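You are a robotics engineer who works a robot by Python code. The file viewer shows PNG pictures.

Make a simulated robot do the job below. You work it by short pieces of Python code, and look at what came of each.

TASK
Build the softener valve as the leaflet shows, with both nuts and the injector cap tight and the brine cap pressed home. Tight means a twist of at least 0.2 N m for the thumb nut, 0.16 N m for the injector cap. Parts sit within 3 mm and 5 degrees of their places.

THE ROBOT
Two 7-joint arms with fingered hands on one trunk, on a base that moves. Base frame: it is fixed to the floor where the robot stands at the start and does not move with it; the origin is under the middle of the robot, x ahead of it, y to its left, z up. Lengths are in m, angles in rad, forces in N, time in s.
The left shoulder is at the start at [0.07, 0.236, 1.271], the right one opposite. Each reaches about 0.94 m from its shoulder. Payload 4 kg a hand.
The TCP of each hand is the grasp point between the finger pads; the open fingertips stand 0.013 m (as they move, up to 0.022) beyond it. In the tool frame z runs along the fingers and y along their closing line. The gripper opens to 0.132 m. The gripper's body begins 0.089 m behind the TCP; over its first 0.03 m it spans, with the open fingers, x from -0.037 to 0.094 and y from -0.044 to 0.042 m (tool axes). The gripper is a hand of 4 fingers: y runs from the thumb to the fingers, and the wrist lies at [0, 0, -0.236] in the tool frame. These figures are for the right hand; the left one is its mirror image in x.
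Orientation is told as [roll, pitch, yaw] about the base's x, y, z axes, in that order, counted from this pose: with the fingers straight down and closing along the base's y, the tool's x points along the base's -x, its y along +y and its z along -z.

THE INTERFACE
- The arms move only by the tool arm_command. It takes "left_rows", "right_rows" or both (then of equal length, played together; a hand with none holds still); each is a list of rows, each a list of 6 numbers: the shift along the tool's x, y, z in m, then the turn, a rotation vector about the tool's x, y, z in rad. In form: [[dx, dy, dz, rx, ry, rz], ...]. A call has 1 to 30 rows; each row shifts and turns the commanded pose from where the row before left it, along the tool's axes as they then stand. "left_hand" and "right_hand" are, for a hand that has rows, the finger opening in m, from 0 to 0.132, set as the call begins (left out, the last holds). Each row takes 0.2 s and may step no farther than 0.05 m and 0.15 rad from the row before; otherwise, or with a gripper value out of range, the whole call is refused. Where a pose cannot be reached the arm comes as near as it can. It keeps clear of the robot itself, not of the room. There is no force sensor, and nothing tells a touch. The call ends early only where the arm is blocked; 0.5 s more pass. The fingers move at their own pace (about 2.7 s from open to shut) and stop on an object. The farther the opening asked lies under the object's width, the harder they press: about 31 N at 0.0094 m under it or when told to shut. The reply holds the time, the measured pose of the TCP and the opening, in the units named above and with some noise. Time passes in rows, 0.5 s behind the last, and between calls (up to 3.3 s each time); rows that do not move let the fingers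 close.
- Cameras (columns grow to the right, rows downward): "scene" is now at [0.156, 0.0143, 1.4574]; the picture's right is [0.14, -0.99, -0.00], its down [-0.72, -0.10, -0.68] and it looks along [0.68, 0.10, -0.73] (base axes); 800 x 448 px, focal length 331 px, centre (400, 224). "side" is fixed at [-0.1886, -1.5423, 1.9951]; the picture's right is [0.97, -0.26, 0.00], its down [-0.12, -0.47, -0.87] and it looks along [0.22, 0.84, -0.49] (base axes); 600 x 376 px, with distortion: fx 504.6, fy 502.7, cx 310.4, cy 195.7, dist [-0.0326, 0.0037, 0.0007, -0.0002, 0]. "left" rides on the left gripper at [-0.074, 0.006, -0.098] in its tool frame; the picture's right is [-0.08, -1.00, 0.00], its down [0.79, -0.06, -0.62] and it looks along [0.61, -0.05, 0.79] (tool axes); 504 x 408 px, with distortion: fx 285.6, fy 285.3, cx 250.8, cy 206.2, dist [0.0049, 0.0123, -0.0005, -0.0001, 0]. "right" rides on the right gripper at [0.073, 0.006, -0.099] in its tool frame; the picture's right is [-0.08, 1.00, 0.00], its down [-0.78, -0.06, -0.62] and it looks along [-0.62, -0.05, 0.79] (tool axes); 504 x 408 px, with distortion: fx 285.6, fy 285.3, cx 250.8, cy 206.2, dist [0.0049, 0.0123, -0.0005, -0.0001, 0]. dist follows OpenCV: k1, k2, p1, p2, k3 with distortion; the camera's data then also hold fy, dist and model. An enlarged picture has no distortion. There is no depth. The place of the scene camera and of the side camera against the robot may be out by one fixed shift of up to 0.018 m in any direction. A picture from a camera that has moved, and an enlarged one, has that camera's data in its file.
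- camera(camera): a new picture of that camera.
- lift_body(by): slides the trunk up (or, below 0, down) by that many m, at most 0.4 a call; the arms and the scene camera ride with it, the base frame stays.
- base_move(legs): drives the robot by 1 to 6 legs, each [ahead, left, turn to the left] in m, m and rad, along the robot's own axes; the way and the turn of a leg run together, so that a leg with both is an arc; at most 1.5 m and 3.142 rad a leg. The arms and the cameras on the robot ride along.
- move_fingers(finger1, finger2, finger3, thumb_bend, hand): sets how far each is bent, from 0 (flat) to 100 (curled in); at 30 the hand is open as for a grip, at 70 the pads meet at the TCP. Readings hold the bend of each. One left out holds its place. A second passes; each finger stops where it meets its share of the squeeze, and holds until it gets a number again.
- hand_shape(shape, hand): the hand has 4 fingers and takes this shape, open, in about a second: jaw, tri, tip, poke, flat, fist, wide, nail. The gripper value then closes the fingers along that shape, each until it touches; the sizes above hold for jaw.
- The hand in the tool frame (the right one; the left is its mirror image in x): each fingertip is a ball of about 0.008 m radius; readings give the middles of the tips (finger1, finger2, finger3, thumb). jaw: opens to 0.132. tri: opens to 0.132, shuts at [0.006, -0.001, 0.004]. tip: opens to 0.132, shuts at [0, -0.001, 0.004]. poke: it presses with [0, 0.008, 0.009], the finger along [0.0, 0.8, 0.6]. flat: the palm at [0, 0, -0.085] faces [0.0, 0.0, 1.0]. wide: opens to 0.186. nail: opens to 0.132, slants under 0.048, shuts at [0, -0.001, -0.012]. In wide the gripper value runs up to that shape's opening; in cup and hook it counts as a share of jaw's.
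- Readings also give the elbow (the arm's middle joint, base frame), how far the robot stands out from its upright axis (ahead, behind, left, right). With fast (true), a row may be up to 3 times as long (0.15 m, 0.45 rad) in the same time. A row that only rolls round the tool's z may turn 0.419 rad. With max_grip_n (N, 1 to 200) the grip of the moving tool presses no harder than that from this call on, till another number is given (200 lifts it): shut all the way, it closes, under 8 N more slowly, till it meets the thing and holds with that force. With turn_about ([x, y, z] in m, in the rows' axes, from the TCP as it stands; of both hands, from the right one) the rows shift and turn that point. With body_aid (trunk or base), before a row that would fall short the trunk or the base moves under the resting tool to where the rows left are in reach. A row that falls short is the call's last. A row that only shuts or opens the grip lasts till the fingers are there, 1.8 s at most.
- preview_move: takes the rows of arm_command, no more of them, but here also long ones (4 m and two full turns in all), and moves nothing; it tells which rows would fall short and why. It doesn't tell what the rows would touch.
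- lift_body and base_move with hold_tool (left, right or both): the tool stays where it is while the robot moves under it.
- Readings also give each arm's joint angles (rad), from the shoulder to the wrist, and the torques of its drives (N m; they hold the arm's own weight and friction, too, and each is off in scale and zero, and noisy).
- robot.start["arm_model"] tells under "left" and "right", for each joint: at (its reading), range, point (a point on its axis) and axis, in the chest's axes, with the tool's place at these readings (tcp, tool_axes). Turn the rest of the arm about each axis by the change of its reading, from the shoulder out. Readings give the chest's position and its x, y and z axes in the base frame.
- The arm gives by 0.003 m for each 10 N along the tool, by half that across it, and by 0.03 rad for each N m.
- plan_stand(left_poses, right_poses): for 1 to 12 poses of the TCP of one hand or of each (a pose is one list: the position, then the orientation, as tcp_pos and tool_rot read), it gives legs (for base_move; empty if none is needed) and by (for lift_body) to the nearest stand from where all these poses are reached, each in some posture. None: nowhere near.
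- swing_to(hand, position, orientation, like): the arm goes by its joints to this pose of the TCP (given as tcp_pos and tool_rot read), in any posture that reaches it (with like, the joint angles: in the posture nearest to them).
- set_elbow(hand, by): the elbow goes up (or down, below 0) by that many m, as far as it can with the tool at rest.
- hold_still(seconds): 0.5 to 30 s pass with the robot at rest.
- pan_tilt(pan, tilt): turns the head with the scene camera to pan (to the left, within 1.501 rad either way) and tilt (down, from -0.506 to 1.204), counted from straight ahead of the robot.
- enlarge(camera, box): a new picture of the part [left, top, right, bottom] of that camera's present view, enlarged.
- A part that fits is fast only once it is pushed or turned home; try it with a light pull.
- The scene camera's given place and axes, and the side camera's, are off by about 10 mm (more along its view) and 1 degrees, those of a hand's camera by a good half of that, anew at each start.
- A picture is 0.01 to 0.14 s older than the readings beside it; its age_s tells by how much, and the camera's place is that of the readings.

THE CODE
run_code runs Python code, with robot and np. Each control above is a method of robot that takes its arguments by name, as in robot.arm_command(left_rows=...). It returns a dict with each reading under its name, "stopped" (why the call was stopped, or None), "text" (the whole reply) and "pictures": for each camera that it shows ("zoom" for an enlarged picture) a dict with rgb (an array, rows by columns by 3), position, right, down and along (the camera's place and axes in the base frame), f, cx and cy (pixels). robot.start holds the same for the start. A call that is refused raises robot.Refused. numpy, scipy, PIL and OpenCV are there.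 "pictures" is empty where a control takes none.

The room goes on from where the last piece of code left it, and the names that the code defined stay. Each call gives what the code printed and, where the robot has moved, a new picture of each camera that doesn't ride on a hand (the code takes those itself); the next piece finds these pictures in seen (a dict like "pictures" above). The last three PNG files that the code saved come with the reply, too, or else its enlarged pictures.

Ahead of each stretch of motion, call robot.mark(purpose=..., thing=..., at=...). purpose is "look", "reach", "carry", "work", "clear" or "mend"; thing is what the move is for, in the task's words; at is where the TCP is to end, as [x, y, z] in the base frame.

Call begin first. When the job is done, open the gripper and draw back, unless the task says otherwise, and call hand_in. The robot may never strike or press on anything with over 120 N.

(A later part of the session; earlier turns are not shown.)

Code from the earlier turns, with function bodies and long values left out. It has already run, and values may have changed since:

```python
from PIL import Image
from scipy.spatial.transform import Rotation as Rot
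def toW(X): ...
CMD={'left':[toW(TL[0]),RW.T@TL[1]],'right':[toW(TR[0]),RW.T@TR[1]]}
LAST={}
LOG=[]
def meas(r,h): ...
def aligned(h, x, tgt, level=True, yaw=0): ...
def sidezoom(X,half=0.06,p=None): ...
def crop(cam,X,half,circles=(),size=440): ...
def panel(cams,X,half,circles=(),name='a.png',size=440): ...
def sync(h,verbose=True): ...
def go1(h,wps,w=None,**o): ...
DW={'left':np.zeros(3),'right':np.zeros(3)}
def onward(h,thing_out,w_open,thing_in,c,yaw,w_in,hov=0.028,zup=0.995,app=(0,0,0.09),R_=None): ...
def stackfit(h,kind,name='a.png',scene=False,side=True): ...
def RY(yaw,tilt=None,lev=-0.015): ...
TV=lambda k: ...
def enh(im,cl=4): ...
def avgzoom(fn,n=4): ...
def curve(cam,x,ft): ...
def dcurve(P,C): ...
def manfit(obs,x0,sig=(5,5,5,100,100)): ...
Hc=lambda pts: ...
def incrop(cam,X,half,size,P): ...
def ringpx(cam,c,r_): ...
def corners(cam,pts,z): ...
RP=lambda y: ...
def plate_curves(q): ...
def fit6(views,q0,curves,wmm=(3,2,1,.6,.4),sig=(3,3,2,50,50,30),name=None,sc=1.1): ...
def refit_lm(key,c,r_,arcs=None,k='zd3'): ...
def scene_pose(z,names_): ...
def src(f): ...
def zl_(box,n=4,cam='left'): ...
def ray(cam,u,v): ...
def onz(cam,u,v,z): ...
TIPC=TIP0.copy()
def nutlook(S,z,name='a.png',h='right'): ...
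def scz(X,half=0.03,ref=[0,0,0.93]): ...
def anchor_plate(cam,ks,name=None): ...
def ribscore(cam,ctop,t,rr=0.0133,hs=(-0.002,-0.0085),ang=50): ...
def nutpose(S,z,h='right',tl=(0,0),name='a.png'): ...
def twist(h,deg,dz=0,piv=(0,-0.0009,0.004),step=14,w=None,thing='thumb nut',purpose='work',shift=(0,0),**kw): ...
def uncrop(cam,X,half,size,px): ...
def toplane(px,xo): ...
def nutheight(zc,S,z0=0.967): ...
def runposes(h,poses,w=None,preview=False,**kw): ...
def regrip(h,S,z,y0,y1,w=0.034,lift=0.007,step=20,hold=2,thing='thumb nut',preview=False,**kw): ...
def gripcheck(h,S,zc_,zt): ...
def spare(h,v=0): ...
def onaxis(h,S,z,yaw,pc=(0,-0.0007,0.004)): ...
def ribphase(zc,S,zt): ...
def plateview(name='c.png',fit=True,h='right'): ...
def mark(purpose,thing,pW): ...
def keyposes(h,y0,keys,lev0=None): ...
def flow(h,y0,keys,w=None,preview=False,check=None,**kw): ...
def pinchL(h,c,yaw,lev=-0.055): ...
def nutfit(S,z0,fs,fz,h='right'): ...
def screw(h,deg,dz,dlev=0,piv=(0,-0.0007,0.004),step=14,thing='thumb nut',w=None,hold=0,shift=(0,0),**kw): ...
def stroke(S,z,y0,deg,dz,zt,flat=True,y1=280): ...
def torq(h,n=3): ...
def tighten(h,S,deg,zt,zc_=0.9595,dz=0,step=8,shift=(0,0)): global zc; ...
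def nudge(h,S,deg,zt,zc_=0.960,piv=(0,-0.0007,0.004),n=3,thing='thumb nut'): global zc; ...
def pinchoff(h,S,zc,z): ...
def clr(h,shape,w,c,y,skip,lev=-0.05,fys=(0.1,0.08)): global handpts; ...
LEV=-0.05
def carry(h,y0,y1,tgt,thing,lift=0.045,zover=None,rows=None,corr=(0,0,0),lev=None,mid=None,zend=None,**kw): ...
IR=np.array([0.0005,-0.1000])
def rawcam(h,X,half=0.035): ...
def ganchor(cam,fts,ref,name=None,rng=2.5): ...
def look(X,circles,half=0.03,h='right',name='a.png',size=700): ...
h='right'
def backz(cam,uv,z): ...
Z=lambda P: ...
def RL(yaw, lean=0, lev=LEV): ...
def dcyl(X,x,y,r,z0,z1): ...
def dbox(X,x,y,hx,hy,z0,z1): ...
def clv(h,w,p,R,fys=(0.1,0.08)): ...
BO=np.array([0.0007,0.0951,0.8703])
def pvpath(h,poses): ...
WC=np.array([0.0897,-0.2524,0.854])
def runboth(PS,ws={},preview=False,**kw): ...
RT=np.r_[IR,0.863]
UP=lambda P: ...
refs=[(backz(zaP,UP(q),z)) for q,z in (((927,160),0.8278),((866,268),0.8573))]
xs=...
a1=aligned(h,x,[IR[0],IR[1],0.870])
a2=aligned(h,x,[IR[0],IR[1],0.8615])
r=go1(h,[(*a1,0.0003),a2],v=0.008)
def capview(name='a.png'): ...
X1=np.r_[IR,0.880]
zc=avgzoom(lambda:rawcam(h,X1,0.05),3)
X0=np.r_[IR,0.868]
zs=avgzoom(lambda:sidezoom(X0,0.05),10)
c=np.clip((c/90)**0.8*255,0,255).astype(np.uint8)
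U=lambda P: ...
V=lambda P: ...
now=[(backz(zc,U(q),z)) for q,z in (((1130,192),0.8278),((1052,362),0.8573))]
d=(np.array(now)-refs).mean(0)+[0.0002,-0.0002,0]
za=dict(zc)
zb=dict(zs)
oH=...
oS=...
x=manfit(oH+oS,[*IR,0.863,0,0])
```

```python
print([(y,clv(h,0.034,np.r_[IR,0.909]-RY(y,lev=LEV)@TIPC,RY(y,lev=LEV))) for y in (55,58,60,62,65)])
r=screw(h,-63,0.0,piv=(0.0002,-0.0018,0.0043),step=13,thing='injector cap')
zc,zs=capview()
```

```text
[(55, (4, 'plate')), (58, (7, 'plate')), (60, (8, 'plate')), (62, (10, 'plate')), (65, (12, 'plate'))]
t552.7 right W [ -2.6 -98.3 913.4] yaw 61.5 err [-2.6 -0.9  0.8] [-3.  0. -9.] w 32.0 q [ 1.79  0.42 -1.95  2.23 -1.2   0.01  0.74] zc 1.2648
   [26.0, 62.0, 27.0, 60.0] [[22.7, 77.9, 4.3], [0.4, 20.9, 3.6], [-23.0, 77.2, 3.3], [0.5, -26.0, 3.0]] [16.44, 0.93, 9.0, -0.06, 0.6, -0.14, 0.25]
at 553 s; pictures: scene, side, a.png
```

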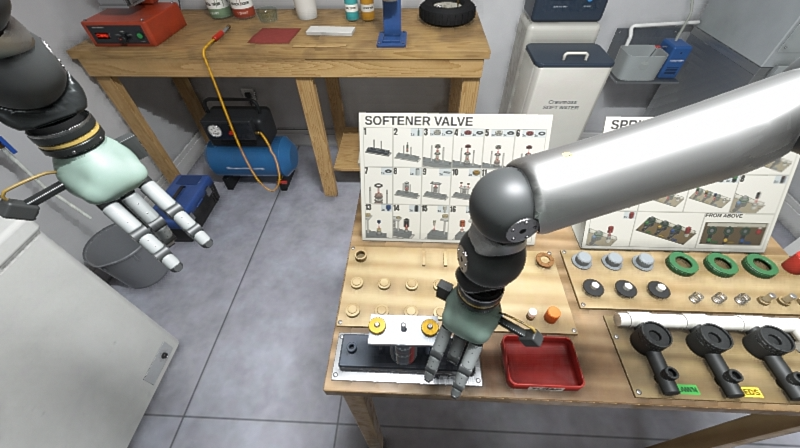

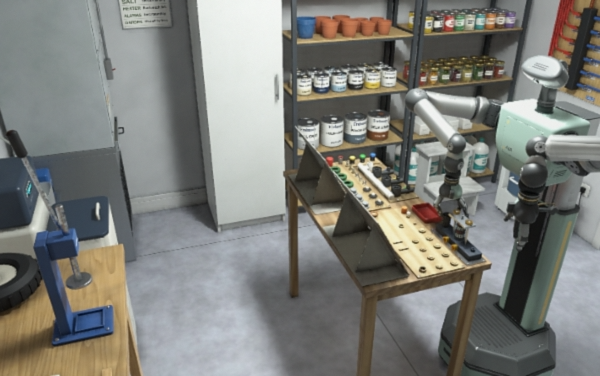

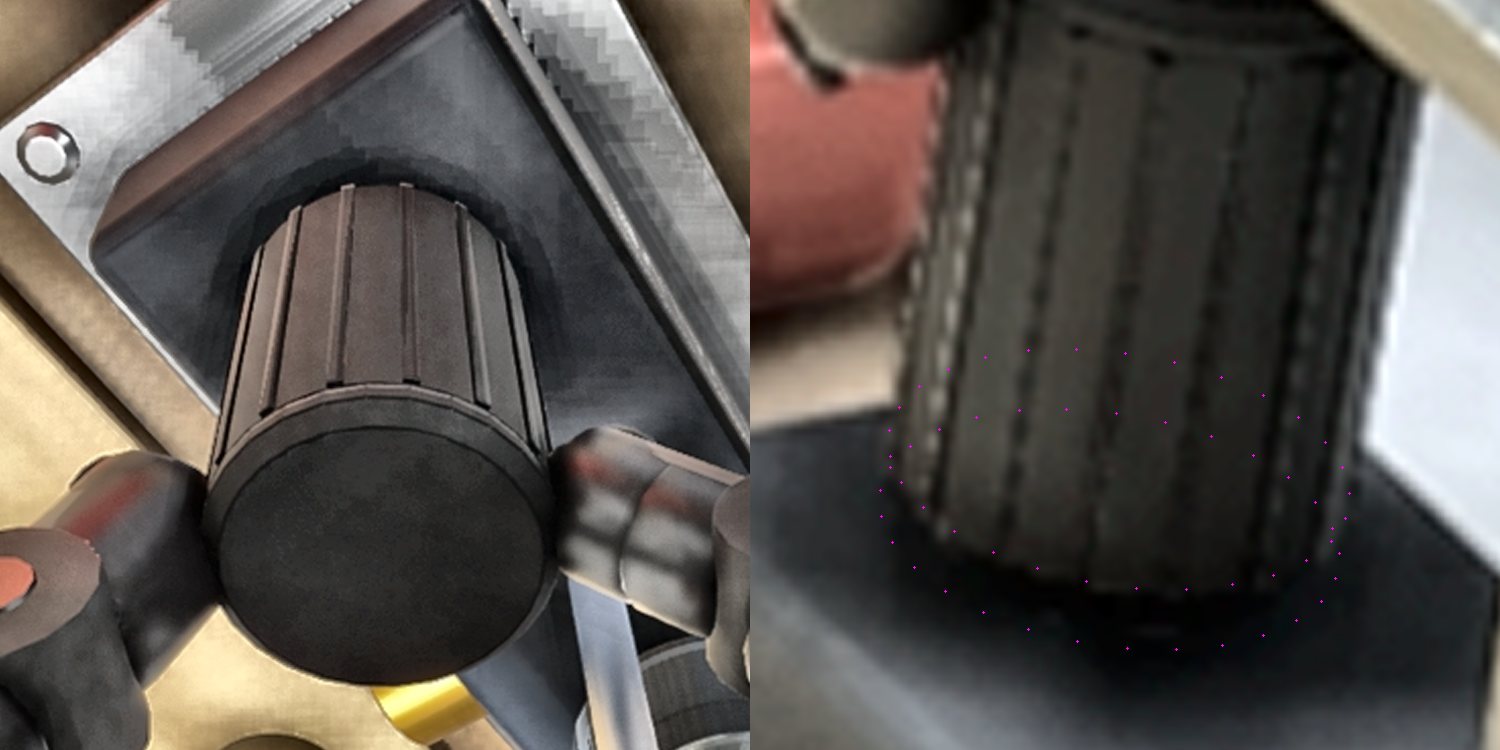

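```python
PIV=np.array([0.0002,-0.0018,0.0043])
p,R=CMD[h]; CAX=p+R@PIV; CR0=Rot.from_euler('z',-np.radians(62)).as_matrix()@R; CY=62.0; CAX[2]+=0.0015
print(CAX,np.round(CR0-RY(0,lev=LEV),3))
def cappose(y,dz=0):
    Q=Rot.from_euler('z',np.radians(y)).as_matrix()@CR0; return CAX+[0,0,dz]-Q@PIV,Q
def capback(y1=128,w=0.046):
    global CY
    A=[CY,CY+2,CY+12]; n=int(np.ceil((y1-6-A[-1])/18)); A+=[A[-1]+(y1-6-A[-1])*(i+1)/n for i in range(n)]+[y1]
    poses=[cappose(CY)]+[cappose(a) for a in A]; mark('reach','injector cap',poses[-1][0]); r=runposes(h,poses,w); CY=y1; return r
def capturn(y1=60,w=0.029,dz=-0.0005,step=15,hold=2,**kw):
    global CY
    A=[CY]*hold+[CY-3,CY-11]; n=max(1,int(np.ceil((A[-1]-y1)/step))); A+=[A[-1]+(y1-A[-1])*(i+1)/n for i in range(n)]
    poses=[cappose(a,dz*(CY-a)/(CY-y1)) for a in A]; mark('work','injector cap',poses[-1][0]); r=runposes(h,poses,w,**kw); CY=y1; CAX[2]+=dz; return r
XS=np.r_[IR,0.885]
def capside(n=4):
    zs=avgzoom(lambda:sidezoom(XS,0.05),n); c=crop(zs,XS,0.042,[],700).astype(float); return np.clip((c/130)**0.8*255,0,255).astype(np.uint8)[:,130:580]
SV=[capside()]
for i in range(2):
    capback(); capturn(); SV.append(capside())
im=np.concatenate(SV,1); im[::25,::4]=(255,0,255); Image.fromarray(im).save('a.png')
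zc,zs=capview('b.png')
```

```text
[ 0.0013 -0.0983  0.9098] [[ 0.    -0.     0.008]
 [-0.     0.001 -0.017]
 [-0.008 -0.017 -0.001]]
t554.6 right W [  -4.5 -100.4  916.8] yaw 127.6 err [-4.4 -1.1  2.7] [-3.  4. -7.] w 46.6 q [ 1.86  0.37 -2.02  2.22 -1.15  0.05 -0.39] zc 1.2657
   [2.0, 56.0, 1.0, 56.0] [[23.2, 102.3, -11.7], [0.0, 31.4, 4.6], [-23.3, 102.7, -12.1], [0.2, -32.9, 2.6]] [16.18, 1.97, 7.41, 0.15, -0.09, 0.18, 0.28]
t557.5 right W [ -1.7 -98.6 915. ] yaw 59.8 err [-1.7 -1.2  1.4] [-5.  1. -4.] w 31.9 q [ 1.79  0.42 -1.95  2.23 -1.2   0.    0.77] zc 1.266
   [26.0, 62.0, 16.0, 60.0] [[23.0, 78.5, 4.4], [-0.1, 21.8, 4.1], [-23.3, 86.9, -0.2], [-0.2, -26.3, 3.5]] [15.64, 0.14, 8.48, 0.77, 0.6, 0.32, 0.24]
t560.6 right W [ -2.6 -99.9 913.7] yaw 127.7 err [-2.6 -0.7  0.1] [-4.  2. -5.] w 45.7 q [ 1.86  0.37 -2.02  2.22 -1.14  0.05 -0.39] zc 1.2651
   [1.0, 56.0, 1.0, 56.0] [[23.0, 103.9, -12.8], [0.4, 30.7, 5.6], [-22.7, 101.8, -13.5], [0.0, -32.8, 4.4]] [16.9, 1.95, 7.76, 0.54, -0.24, 0.26, 0.27]
t563.3 right W [ -2.6 -99.1 913.3] yaw 59.5 err [-2.6 -1.7  0.2] [-4.  3. -9.] w 32.1 q [ 1.78  0.43 -1.96  2.23 -1.19 -0.    0.77] zc 1.2695
   [25.0, 62.0, 27.0, 60.0] [[23.2, 78.5, 2.3], [0.2, 22.1, 4.6], [-22.2, 77.6, 3.4], [-0.5, -26.2, 3.0]] [15.65, 0.84, 7.31, 0.78, -0.43, 0.44, 0.23]
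at 563 s; pictures: scene, side, a.png, b.png
```

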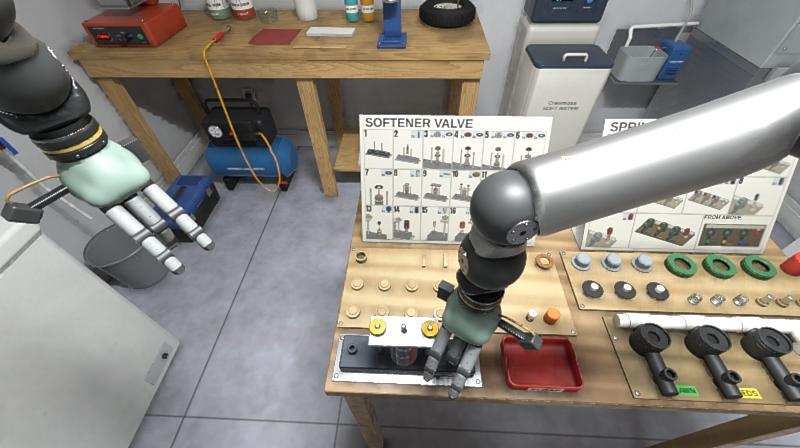

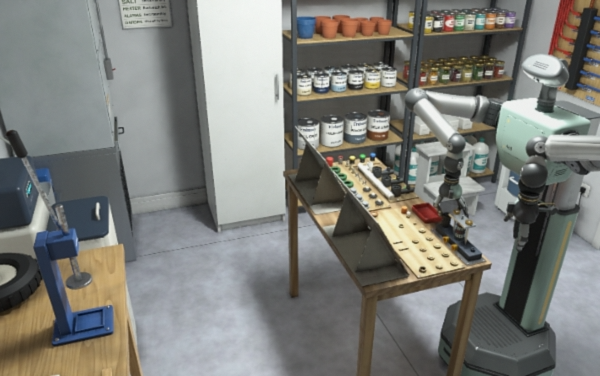

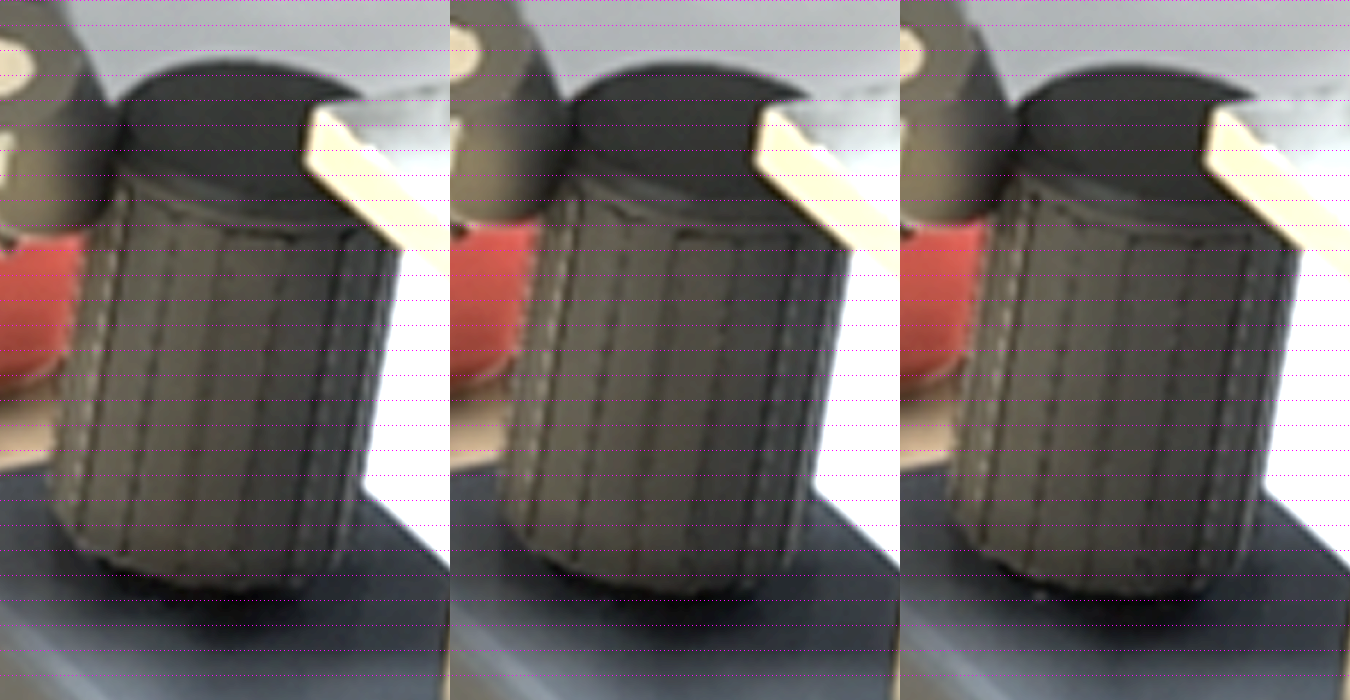

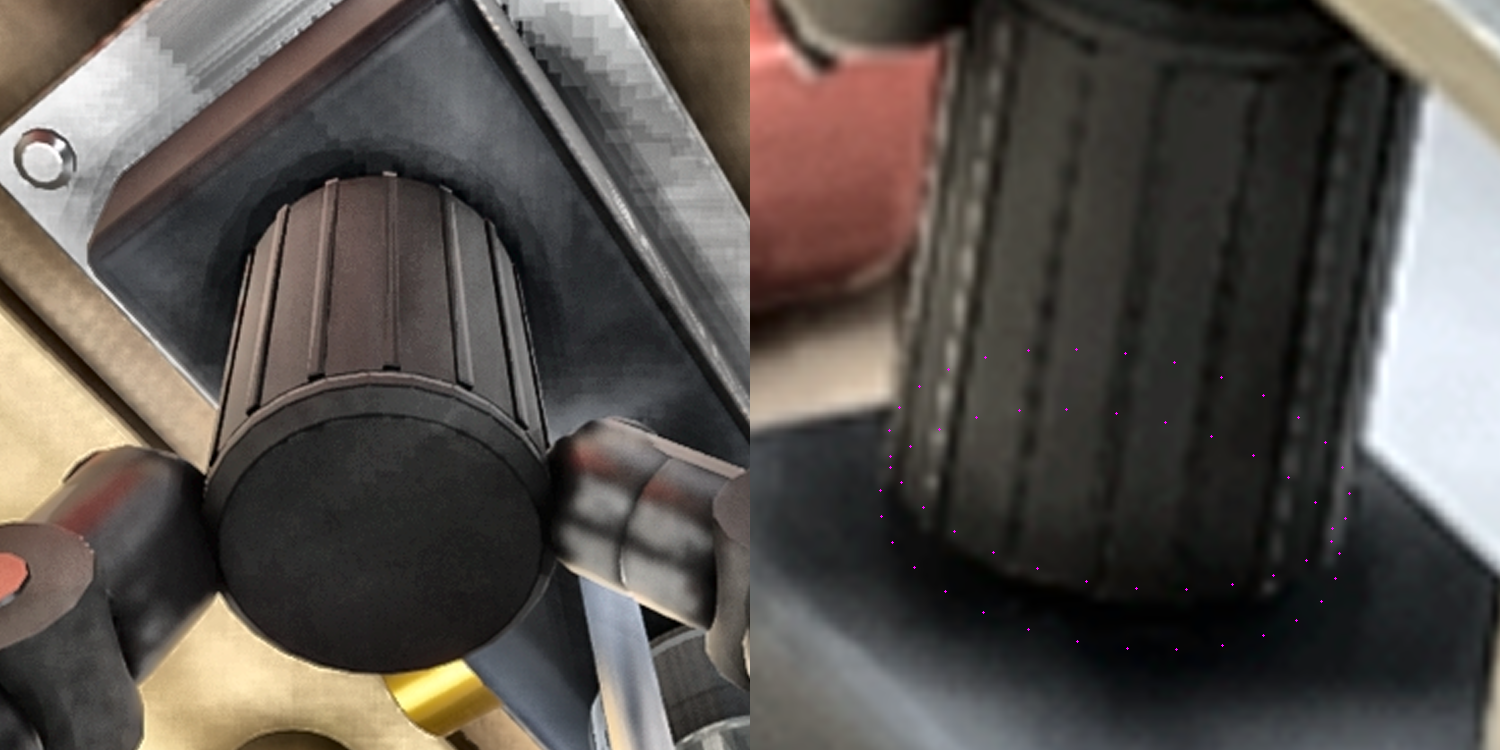

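```python
def cappose(y,dz=0,lean=None):
    lean=LEAN if lean is None else lean
    Q=Rot.from_euler('z',np.radians(y)).as_matrix()@Rot.from_euler('y',-np.radians(lean)).as_matrix()@CR0; return CAX+[0,0,dz]-Q@PIV,Q
LEAN=0
print(np.round(cappose(90,0,30)[1],2))
for lean in (25,30,35,40):
    ok=[y for y in range(10,185,2) if clv(h,0.046,np.r_[IR,0.905]-RL(y,lean)@TIPC,RL(y,lean))[0]>=8]
    print(lean,ok[0],ok[-1],pvpath(h,[cappose(100,0,lean*0.7),cappose(ok[-1],0,lean),cappose(110,0,lean),cappose(75,0,lean),cappose(ok[0],0,lean),cappose(ok[0]-10,0,lean)]))
print(toW([0,0,0]),LAST.keys())
```

```text
[[ 0.   -1.   -0.03]
 [-0.86 -0.02  0.51]
 [-0.51  0.03 -0.86]]
25 44 146 ['every row is in reach']
30 42 150 ['right hand would fall short: row 5, 6 (row 5: joint 4, 5 at its end (1 is at the shoulder); short by 0.002 m and 0.14 rad; the last pose is in reach with the trunk moved by 0.05 m; with body_aid the robot looks for a place from which the rows are in reach)']
35 40 154 ['right hand would fall short: row 5, 6 (row 5: joint 4 at its end (1 is at the shoulder); short by 0.001 m and 0.314 rad; the last pose is in reach with the trunk moved by 0.05 m; with body_aid the robot looks for a place from which the rows are in reach)']
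40 38 158 ['right hand would fall short: row 5, 6 (row 5: joint 4 at its end (1 is at the shoulder); short by 0.001 m and 0.384 rad; the last pose is in reach with the trunk moved by 0.05 m; with body_aid the robot looks for a place from which the rows are in reach)']
[ 0.8173 -0.1258  0.    ] dict_keys(['stopped', 'text', 't', 'left_tcp_pos', 'left_tool_rot', 'left_grip_width', 'left_shape', 'left_bend', 'left_fingertips', 'left_joint angles', 'left_joint torques', 'left_elbow', 'right_tcp_pos', 'right_tool_rot', 'right_grip_width', 'right_shape', 'right_bend', 'right_fingertips', 'right_joint angles', 'right_joint torques', 'right_elbow', "left joints allow a turn about the tool's z of", 'trunk travel left (down, up)', 'robot x, y, heading', 'stands out', 'chest position', 'chest axes', 'head pan, tilt', 'pictures', "right joints allow a turn about the tool's z of", 'right hand out of reach, approached as far as the arm can'])
at 563 s; pictures: scene, side
```

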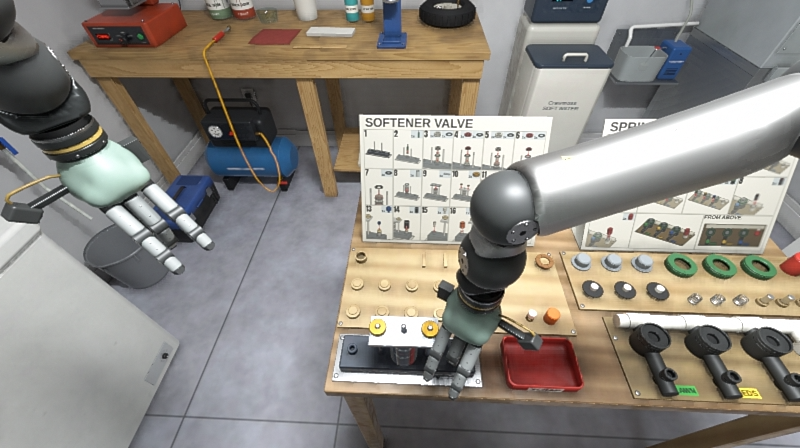

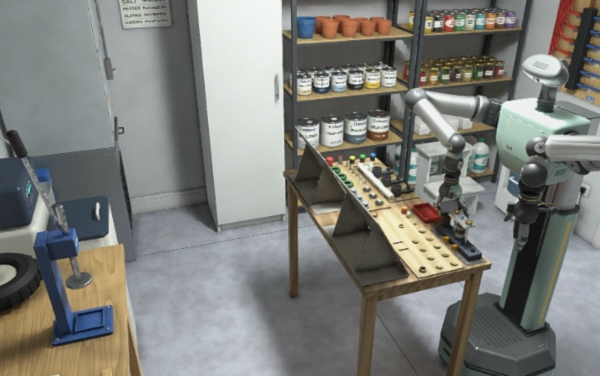

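```python
def runq(h,poses,w=None,**kw):
    P,Q=CMD[h]; rows=[]
    for P2,Q2 in poses:
        rows.append([*map(float,Q.T@(P2-P)),*map(float,Rot.from_matrix(Q.T@Q2).as_rotvec())]); P,Q=P2,Q2
    args={h+'_rows':rows}
    if w is not None: args[h+'_hand']=w
    r=robot.arm_command(**args,**kw); CMD[h]=[P,Q]; LAST.update(r)
    LOG.append((dict((k,[CMD[k][0].copy(),CMD[k][1].copy()]) for k in CMD),{k:v for k,v in r.items() if k!='pictures'}))
    odd=[k for k in r if 'out of reach' in k or 'blocked' in k]
    if odd or r.get('stopped'): print('!!',[(k,r[k]) for k in odd],r.get('stopped')); sync(h); raise RuntimeError('stopped')
    return r
def brief(r):
    m=meas(r,h); e=m[0]-CMD[h][0]; dy=np.degrees(Rot.from_matrix(m[1]@CMD[h][1].T).as_rotvec()[2]); t=np.array(r[h+'_fingertips'])[[1,3]]*1000
    return 't%.1f err %s dyaw %.1f w %.1f tips %s j7 %.2f'%(r['t'],(e*1000).round(1),dy,r[h+'_grip_width']*1000,t.round(1).tolist(),r[h+'_joint torques'][6])
def capback(y1=129,w=0.045):
    global CY
    A=[CY,CY+1,CY+11]; n=int(np.ceil((y1-7-A[-1])/19)); A+=[A[-1]+(y1-7-A[-1])*(i+1)/n for i in range(n)]+[y1]
    poses=[cappose(a) for a in A]; mark('reach','injector cap',poses[-1][0]); r=runq(h,poses,w); CY=y1; return r
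def capturn(y1=58,w=0.029,dz=-0.0003,step=16,hold=2,**kw):
    global CY
    A=[CY]*hold+[CY-3,CY-11]; n=max(1,int(np.ceil((A[-1]-y1)/step))); A+=[A[-1]+(y1-A[-1])*(i+1)/n for i in range(n)]
    poses=[cappose(a,dz*(CY-a)/(CY-y1)) for a in A]; mark('work','injector cap',poses[-1][0]); r=runq(h,poses,w,**kw); CY=y1; CAX[2]+=dz; return r
CAX[2]-=0.0003
NS=3
for i in range(8):
    r0=capback(); r=capturn(); NS+=1; print(NS,brief(r0),'|',brief(r))
    if r['right_joint torques'][6]>0.36 or r['right_grip_width']<0.028: break
SV.append(capside())
im=np.concatenate([SV[0],SV[2],SV[-1]],1); im[::25,::4]=(255,0,255); Image.fromarray(im).save('a.png')
zc,zs=capview('b.png')
```

```text
4 t565.9 err [-2.8 -3.3 -1. ] dyaw 70.9 w 46.0 tips [[-0.2, 30.2, 5.0], [0.2, -33.3, 3.1]] j7 0.20 | t568.9 err [-1.9 -2.3 -1.2] dyaw -0.4 w 32.2 tips [[0.2, 21.7, 3.6], [-0.2, -26.1, 2.6]] j7 0.24
5 t571.7 err [-2.9 -4.1  1.4] dyaw 70.9 w 45.6 tips [[-0.4, 30.2, 4.7], [0.1, -31.6, 3.3]] j7 0.25 | t574.6 err [-3.7 -1.8 -0.1] dyaw -0.4 w 32.2 tips [[0.1, 22.4, 4.0], [0.2, -25.5, 3.2]] j7 0.27
6 t577.2 err [-2.8 -3.8 -0.7] dyaw 70.9 w 46.4 tips [[0.3, 30.1, 4.4], [0.0, -31.9, 3.2]] j7 0.29 | t580.1 err [-2.5 -1.5  1. ] dyaw -0.1 w 31.5 tips [[-0.4, 22.9, 4.9], [0.3, -26.1, 4.0]] j7 0.24
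7 t582.8 err [-3.8 -2.3 -0.8] dyaw 71.0 w 45.3 tips [[0.1, 30.5, 5.5], [0.5, -31.6, 3.9]] j7 0.24 | t585.7 err [-2.3 -1.4 -0.4] dyaw -0.5 w 32.1 tips [[-0.4, 21.9, 4.1], [0.4, -25.5, 2.6]] j7 0.24
8 t588.3 err [-3.  -3.7  1.3] dyaw 70.9 w 43.9 tips [[0.0, 29.4, 6.5], [0.2, -32.0, 3.7]] j7 0.23 | t590.8 err [-3.4 -0.2  0.5] dyaw -0.2 w 31.1 tips [[-0.1, 21.4, 5.1], [-0.3, -26.1, 3.2]] j7 0.20
9 t593.5 err [-3.  -3.3  0.6] dyaw 70.8 w 45.2 tips [[0.0, 29.2, 5.5], [-0.3, -32.5, 3.8]] j7 0.26 | t596.2 err [-2.8 -1.7 -0.1] dyaw -0.4 w 31.2 tips [[-0.3, 22.0, 4.8], [-0.2, -25.7, 3.2]] j7 0.22
10 t598.9 err [-3.  -3.1 -0.1] dyaw 70.8 w 45.3 tips [[0.1, 30.7, 5.8], [-0.2, -33.3, 4.4]] j7 0.29 | t601.9 err [-2.9 -1.5 -0.1] dyaw -0.6 w 32.2 tips [[-0.2, 22.1, 3.9], [0.9, -26.4, 3.6]] j7 0.32
11 t604.5 err [-3.2 -2.5  0.4] dyaw 71.0 w 45.0 tips [[0.0, 29.7, 4.9], [-0.1, -32.5, 4.0]] j7 0.28 | t607.4 err [-2.2 -1.5  0.3] dyaw -0.3 w 31.3 tips [[-0.2, 20.6, 3.8], [0.1, -24.7, 3.4]] j7 0.23
at 607 s; pictures: scene, side, a.png, b.png
```

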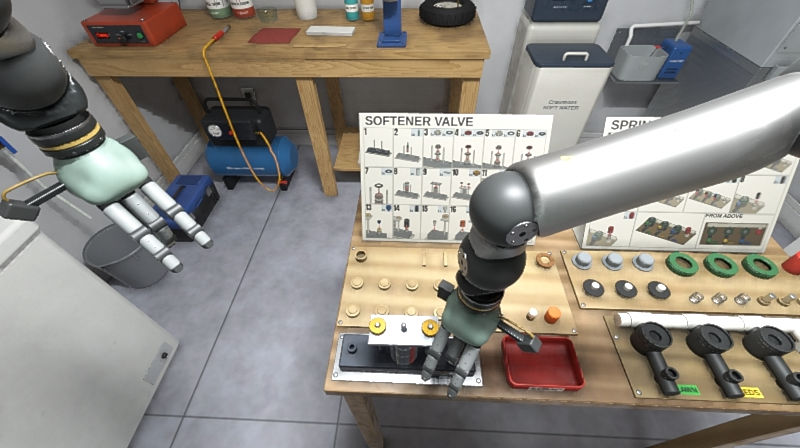

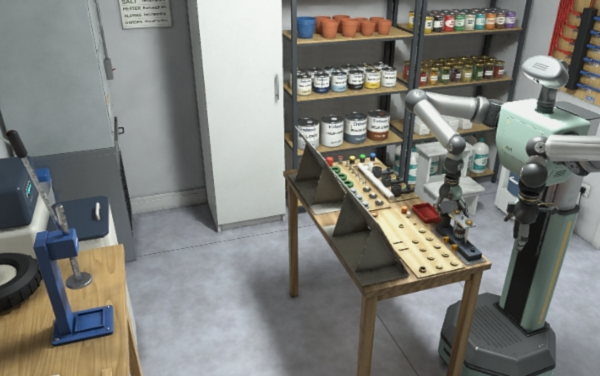

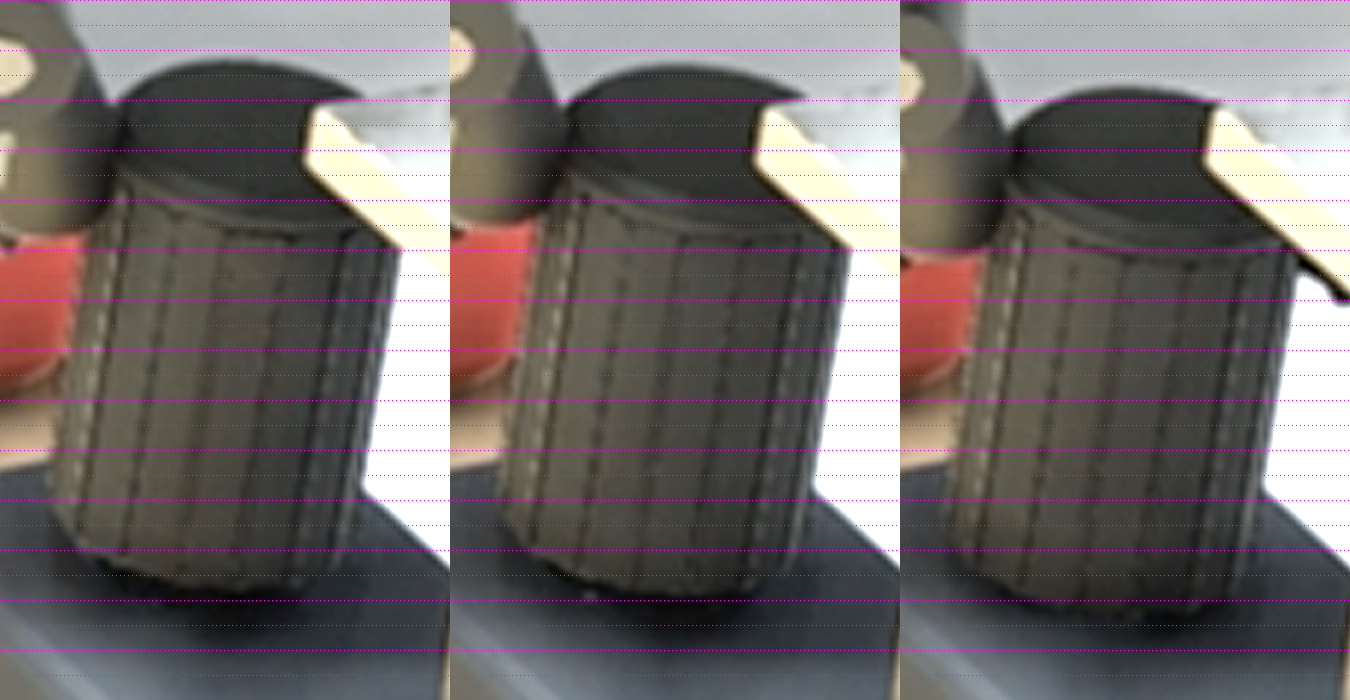

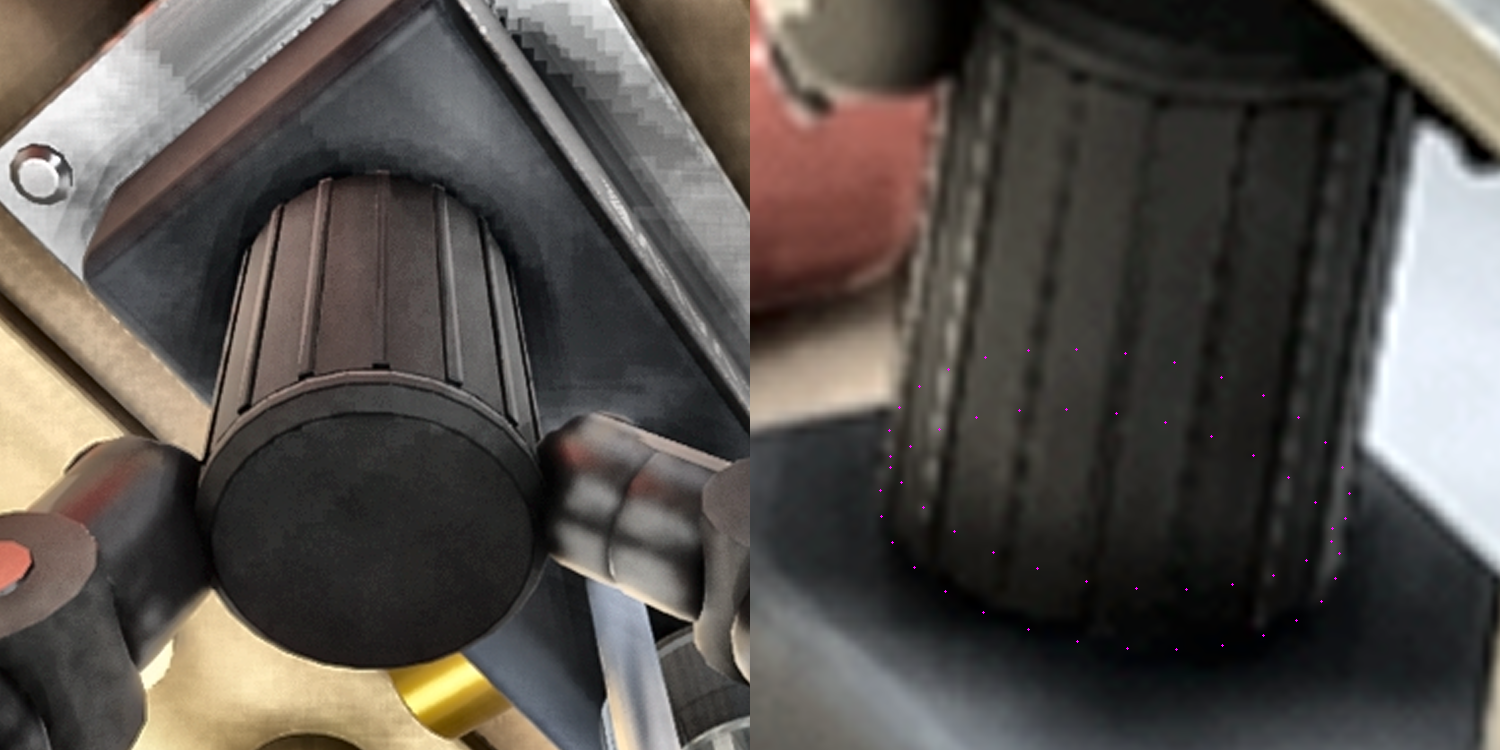

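```python
for i in range(5):
    r0=capback(); r=capturn(w=0.027,max_grip_n=22); NS+=1; print(NS,brief(r))
    t=np.array(r['right_fingertips'])[[1,3]]*1000
    if r['right_joint torques'][6]>0.33 or r['right_grip_width']<0.026 or abs(t[0,0]-t[1,0])>2: break
T=torq(h,2)
SV.append(capside())
im=np.concatenate([SV[0],SV[-2],SV[-1]],1); im[::25,::4]=(255,0,255); Image.fromarray(im).save('a.png')
zc,zs=capview('b.png')
```

```text
12 t613.2 err [-3.5 -2.5 -0.8] dyaw -0.4 w 33.6 tips [[-0.2, 20.9, 3.4], [-0.3, -25.7, 2.9]] j7 0.20
13 t618.5 err [-2.9 -2.8 -2. ] dyaw -0.4 w 31.9 tips [[-0.1, 21.6, 3.8], [-0.6, -24.9, 3.2]] j7 0.14
14 t624.2 err [-3.4 -1.2 -0.6] dyaw -0.5 w 31.3 tips [[-0.1, 19.5, 4.7], [0.9, -26.1, 2.5]] j7 0.27
15 t629.9 err [-3.6 -1.3 -1. ] dyaw -0.5 w 32.6 tips [[-0.1, 21.0, 3.9], [0.8, -26.3, 3.3]] j7 0.18
16 t636.1 err [-4.4 -0.9 -1.4] dyaw 0.5 w 32.3 tips [[-0.4, 19.8, 3.9], [-0.3, -25.7, 3.1]] j7 0.50
j7 [0.5  0.51 0.44] 0.483
at 637 s; pictures: scene, side, a.png, b.png
```

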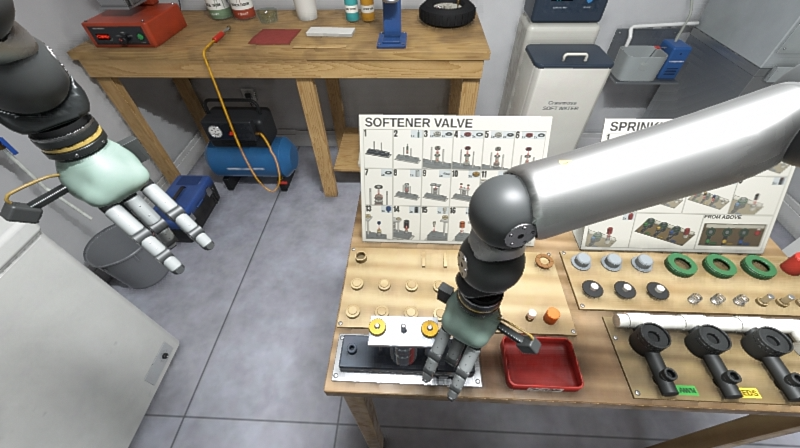

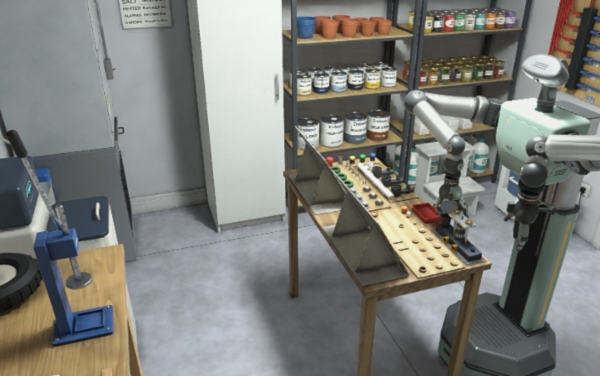

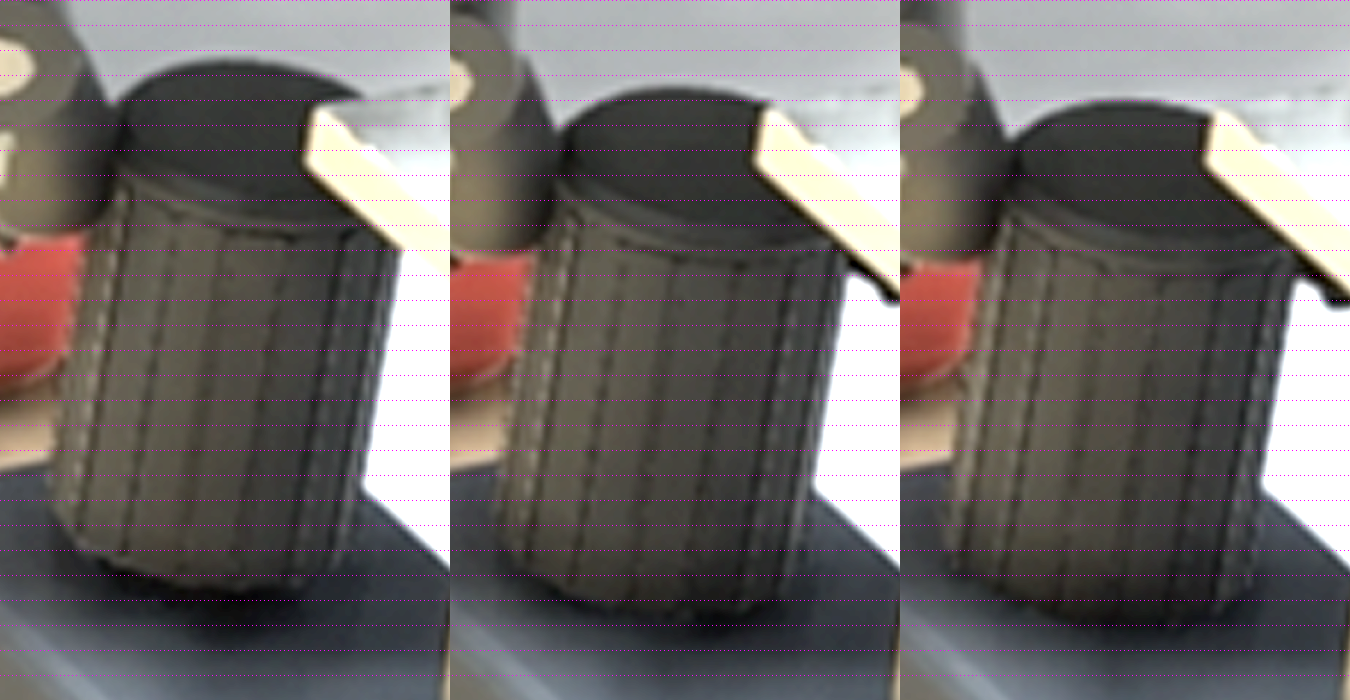

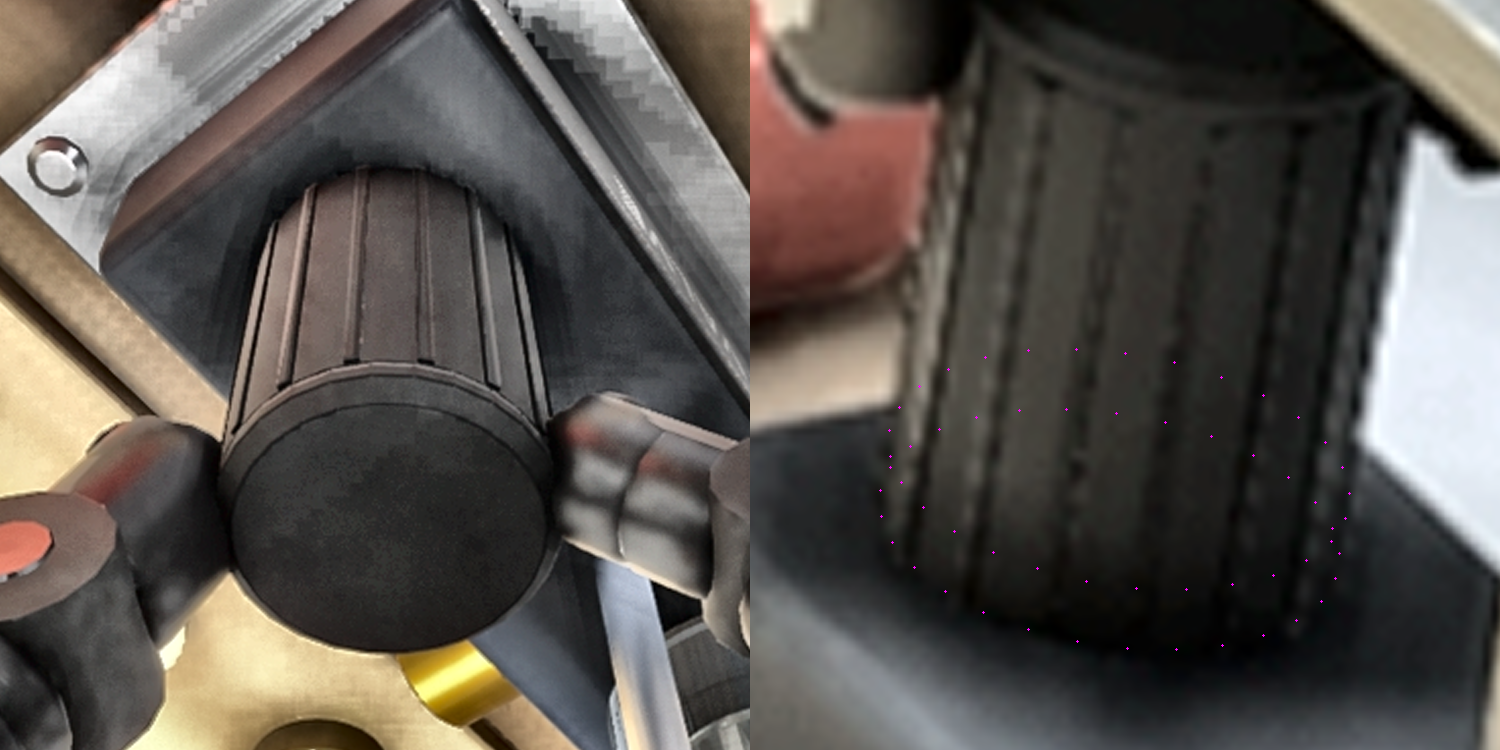

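```python
X=np.array([-0.03,-0.06,0.945])
zz=scz(X,0.05); zs=avgzoom(lambda:sidezoom(X,0.06),3)
Tm=meas(LAST,h); print(Tm[0],clv(h,0.032,Tm[0]+DW[h],Tm[1],fys=(0.078,0.087)),LAST['right_fingertips'],LAST['right_bend'])
pl=robot.camera(camera='left')['pictures']['left']
panel([zz,zs],X,0.05,[],'a.png',750)
zc=rawcam(h,X,0.05); Image.fromarray(zc['rgb']).resize((1008,816)).save('b.png')
```

```text
scene d [-0.44 -0.2   0.22  0.12 -0.12 -0.01] 5 0.77
[-0.0044 -0.0983  0.9075] (7, 'plate') [[0.0225, 0.0785, 0.0033], [-0.0004, 0.0198, 0.0039], [-0.0234, 0.0784, 0.0033], [-0.0003, -0.0257, 0.0031]] [26.0, 63.0, 27.0, 59.0]
at 637 s; pictures: a.png, b.png
```

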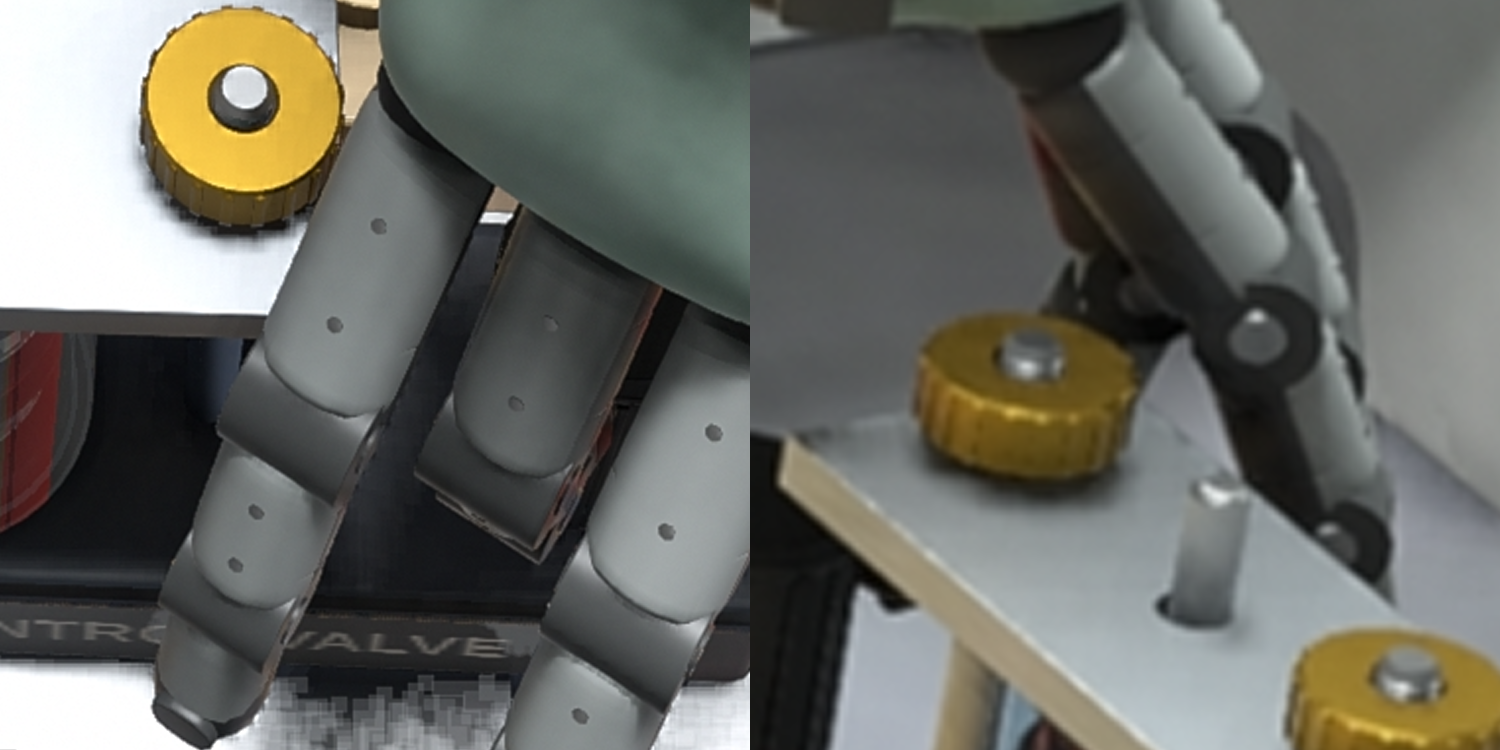

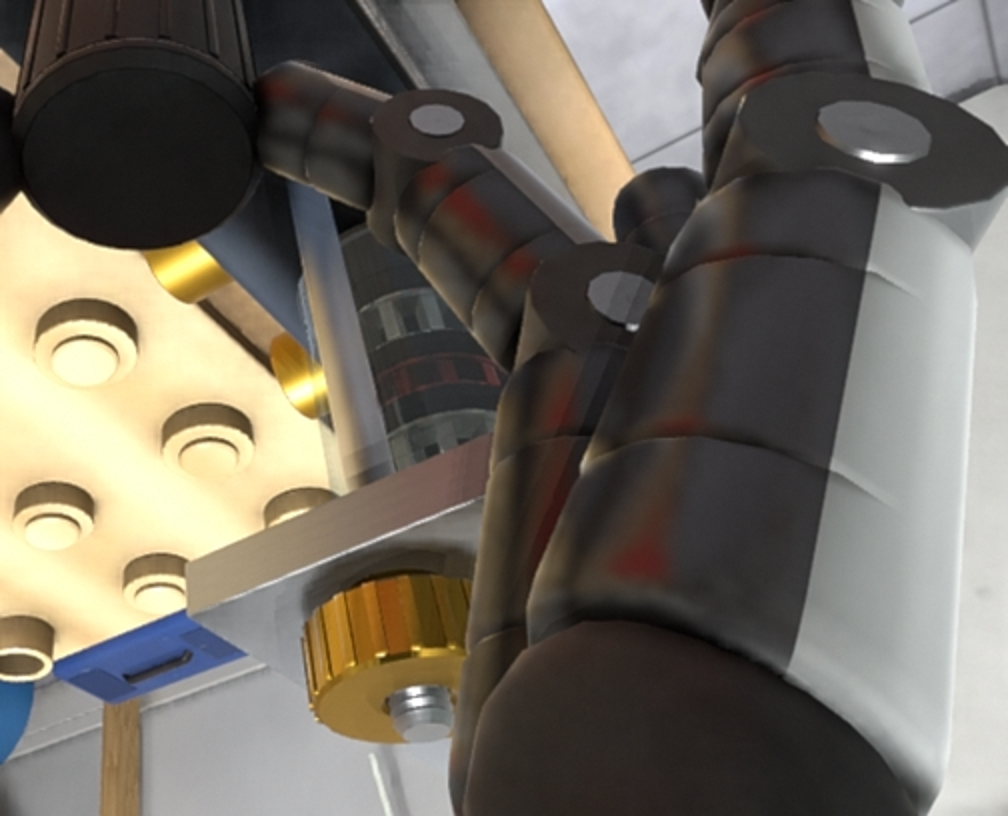

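```python
T=torq(h,3)
print('twist',T[1:,6].mean()-0.223, np.degrees(Rot.from_matrix(meas(LAST,h)[1]@CMD[h][1].T).as_rotvec()))
X=WC-[0,0,0.01]
zz=scz(X,0.05,ref=[0.05,-0.2,0.85]); zs=avgzoom(lambda:sidezoom(X,0.05),5)
panel([zz,zs],X,0.025,[(WC-[0,0,0.001],0.0075),(WC-[0,0,0.011],0.0075)],'a.png',700)
zs2=avgzoom(lambda:sidezoom(BO,0.05),5); zz2=scz(BO,0.04)
panel([zz2,zs2],BO,0.025,[(BO,0.0046),(BO-[0,0,0.013],0.009)],'b.png',700)
```

```text
j7 [0.5  0.45 0.46 0.49] 0.475
twist 0.24366666666666661 [-0.1455  0.1943  0.5145]
scene d [-0.54 -0.21  0.21  0.05 -0.08  0.03] 1 0.04
scene d [-0.56 -0.41  0.02  0.05 -0.    0.06] 5 1.27
at 639 s; pictures: scene, side, a.png, b.png
```

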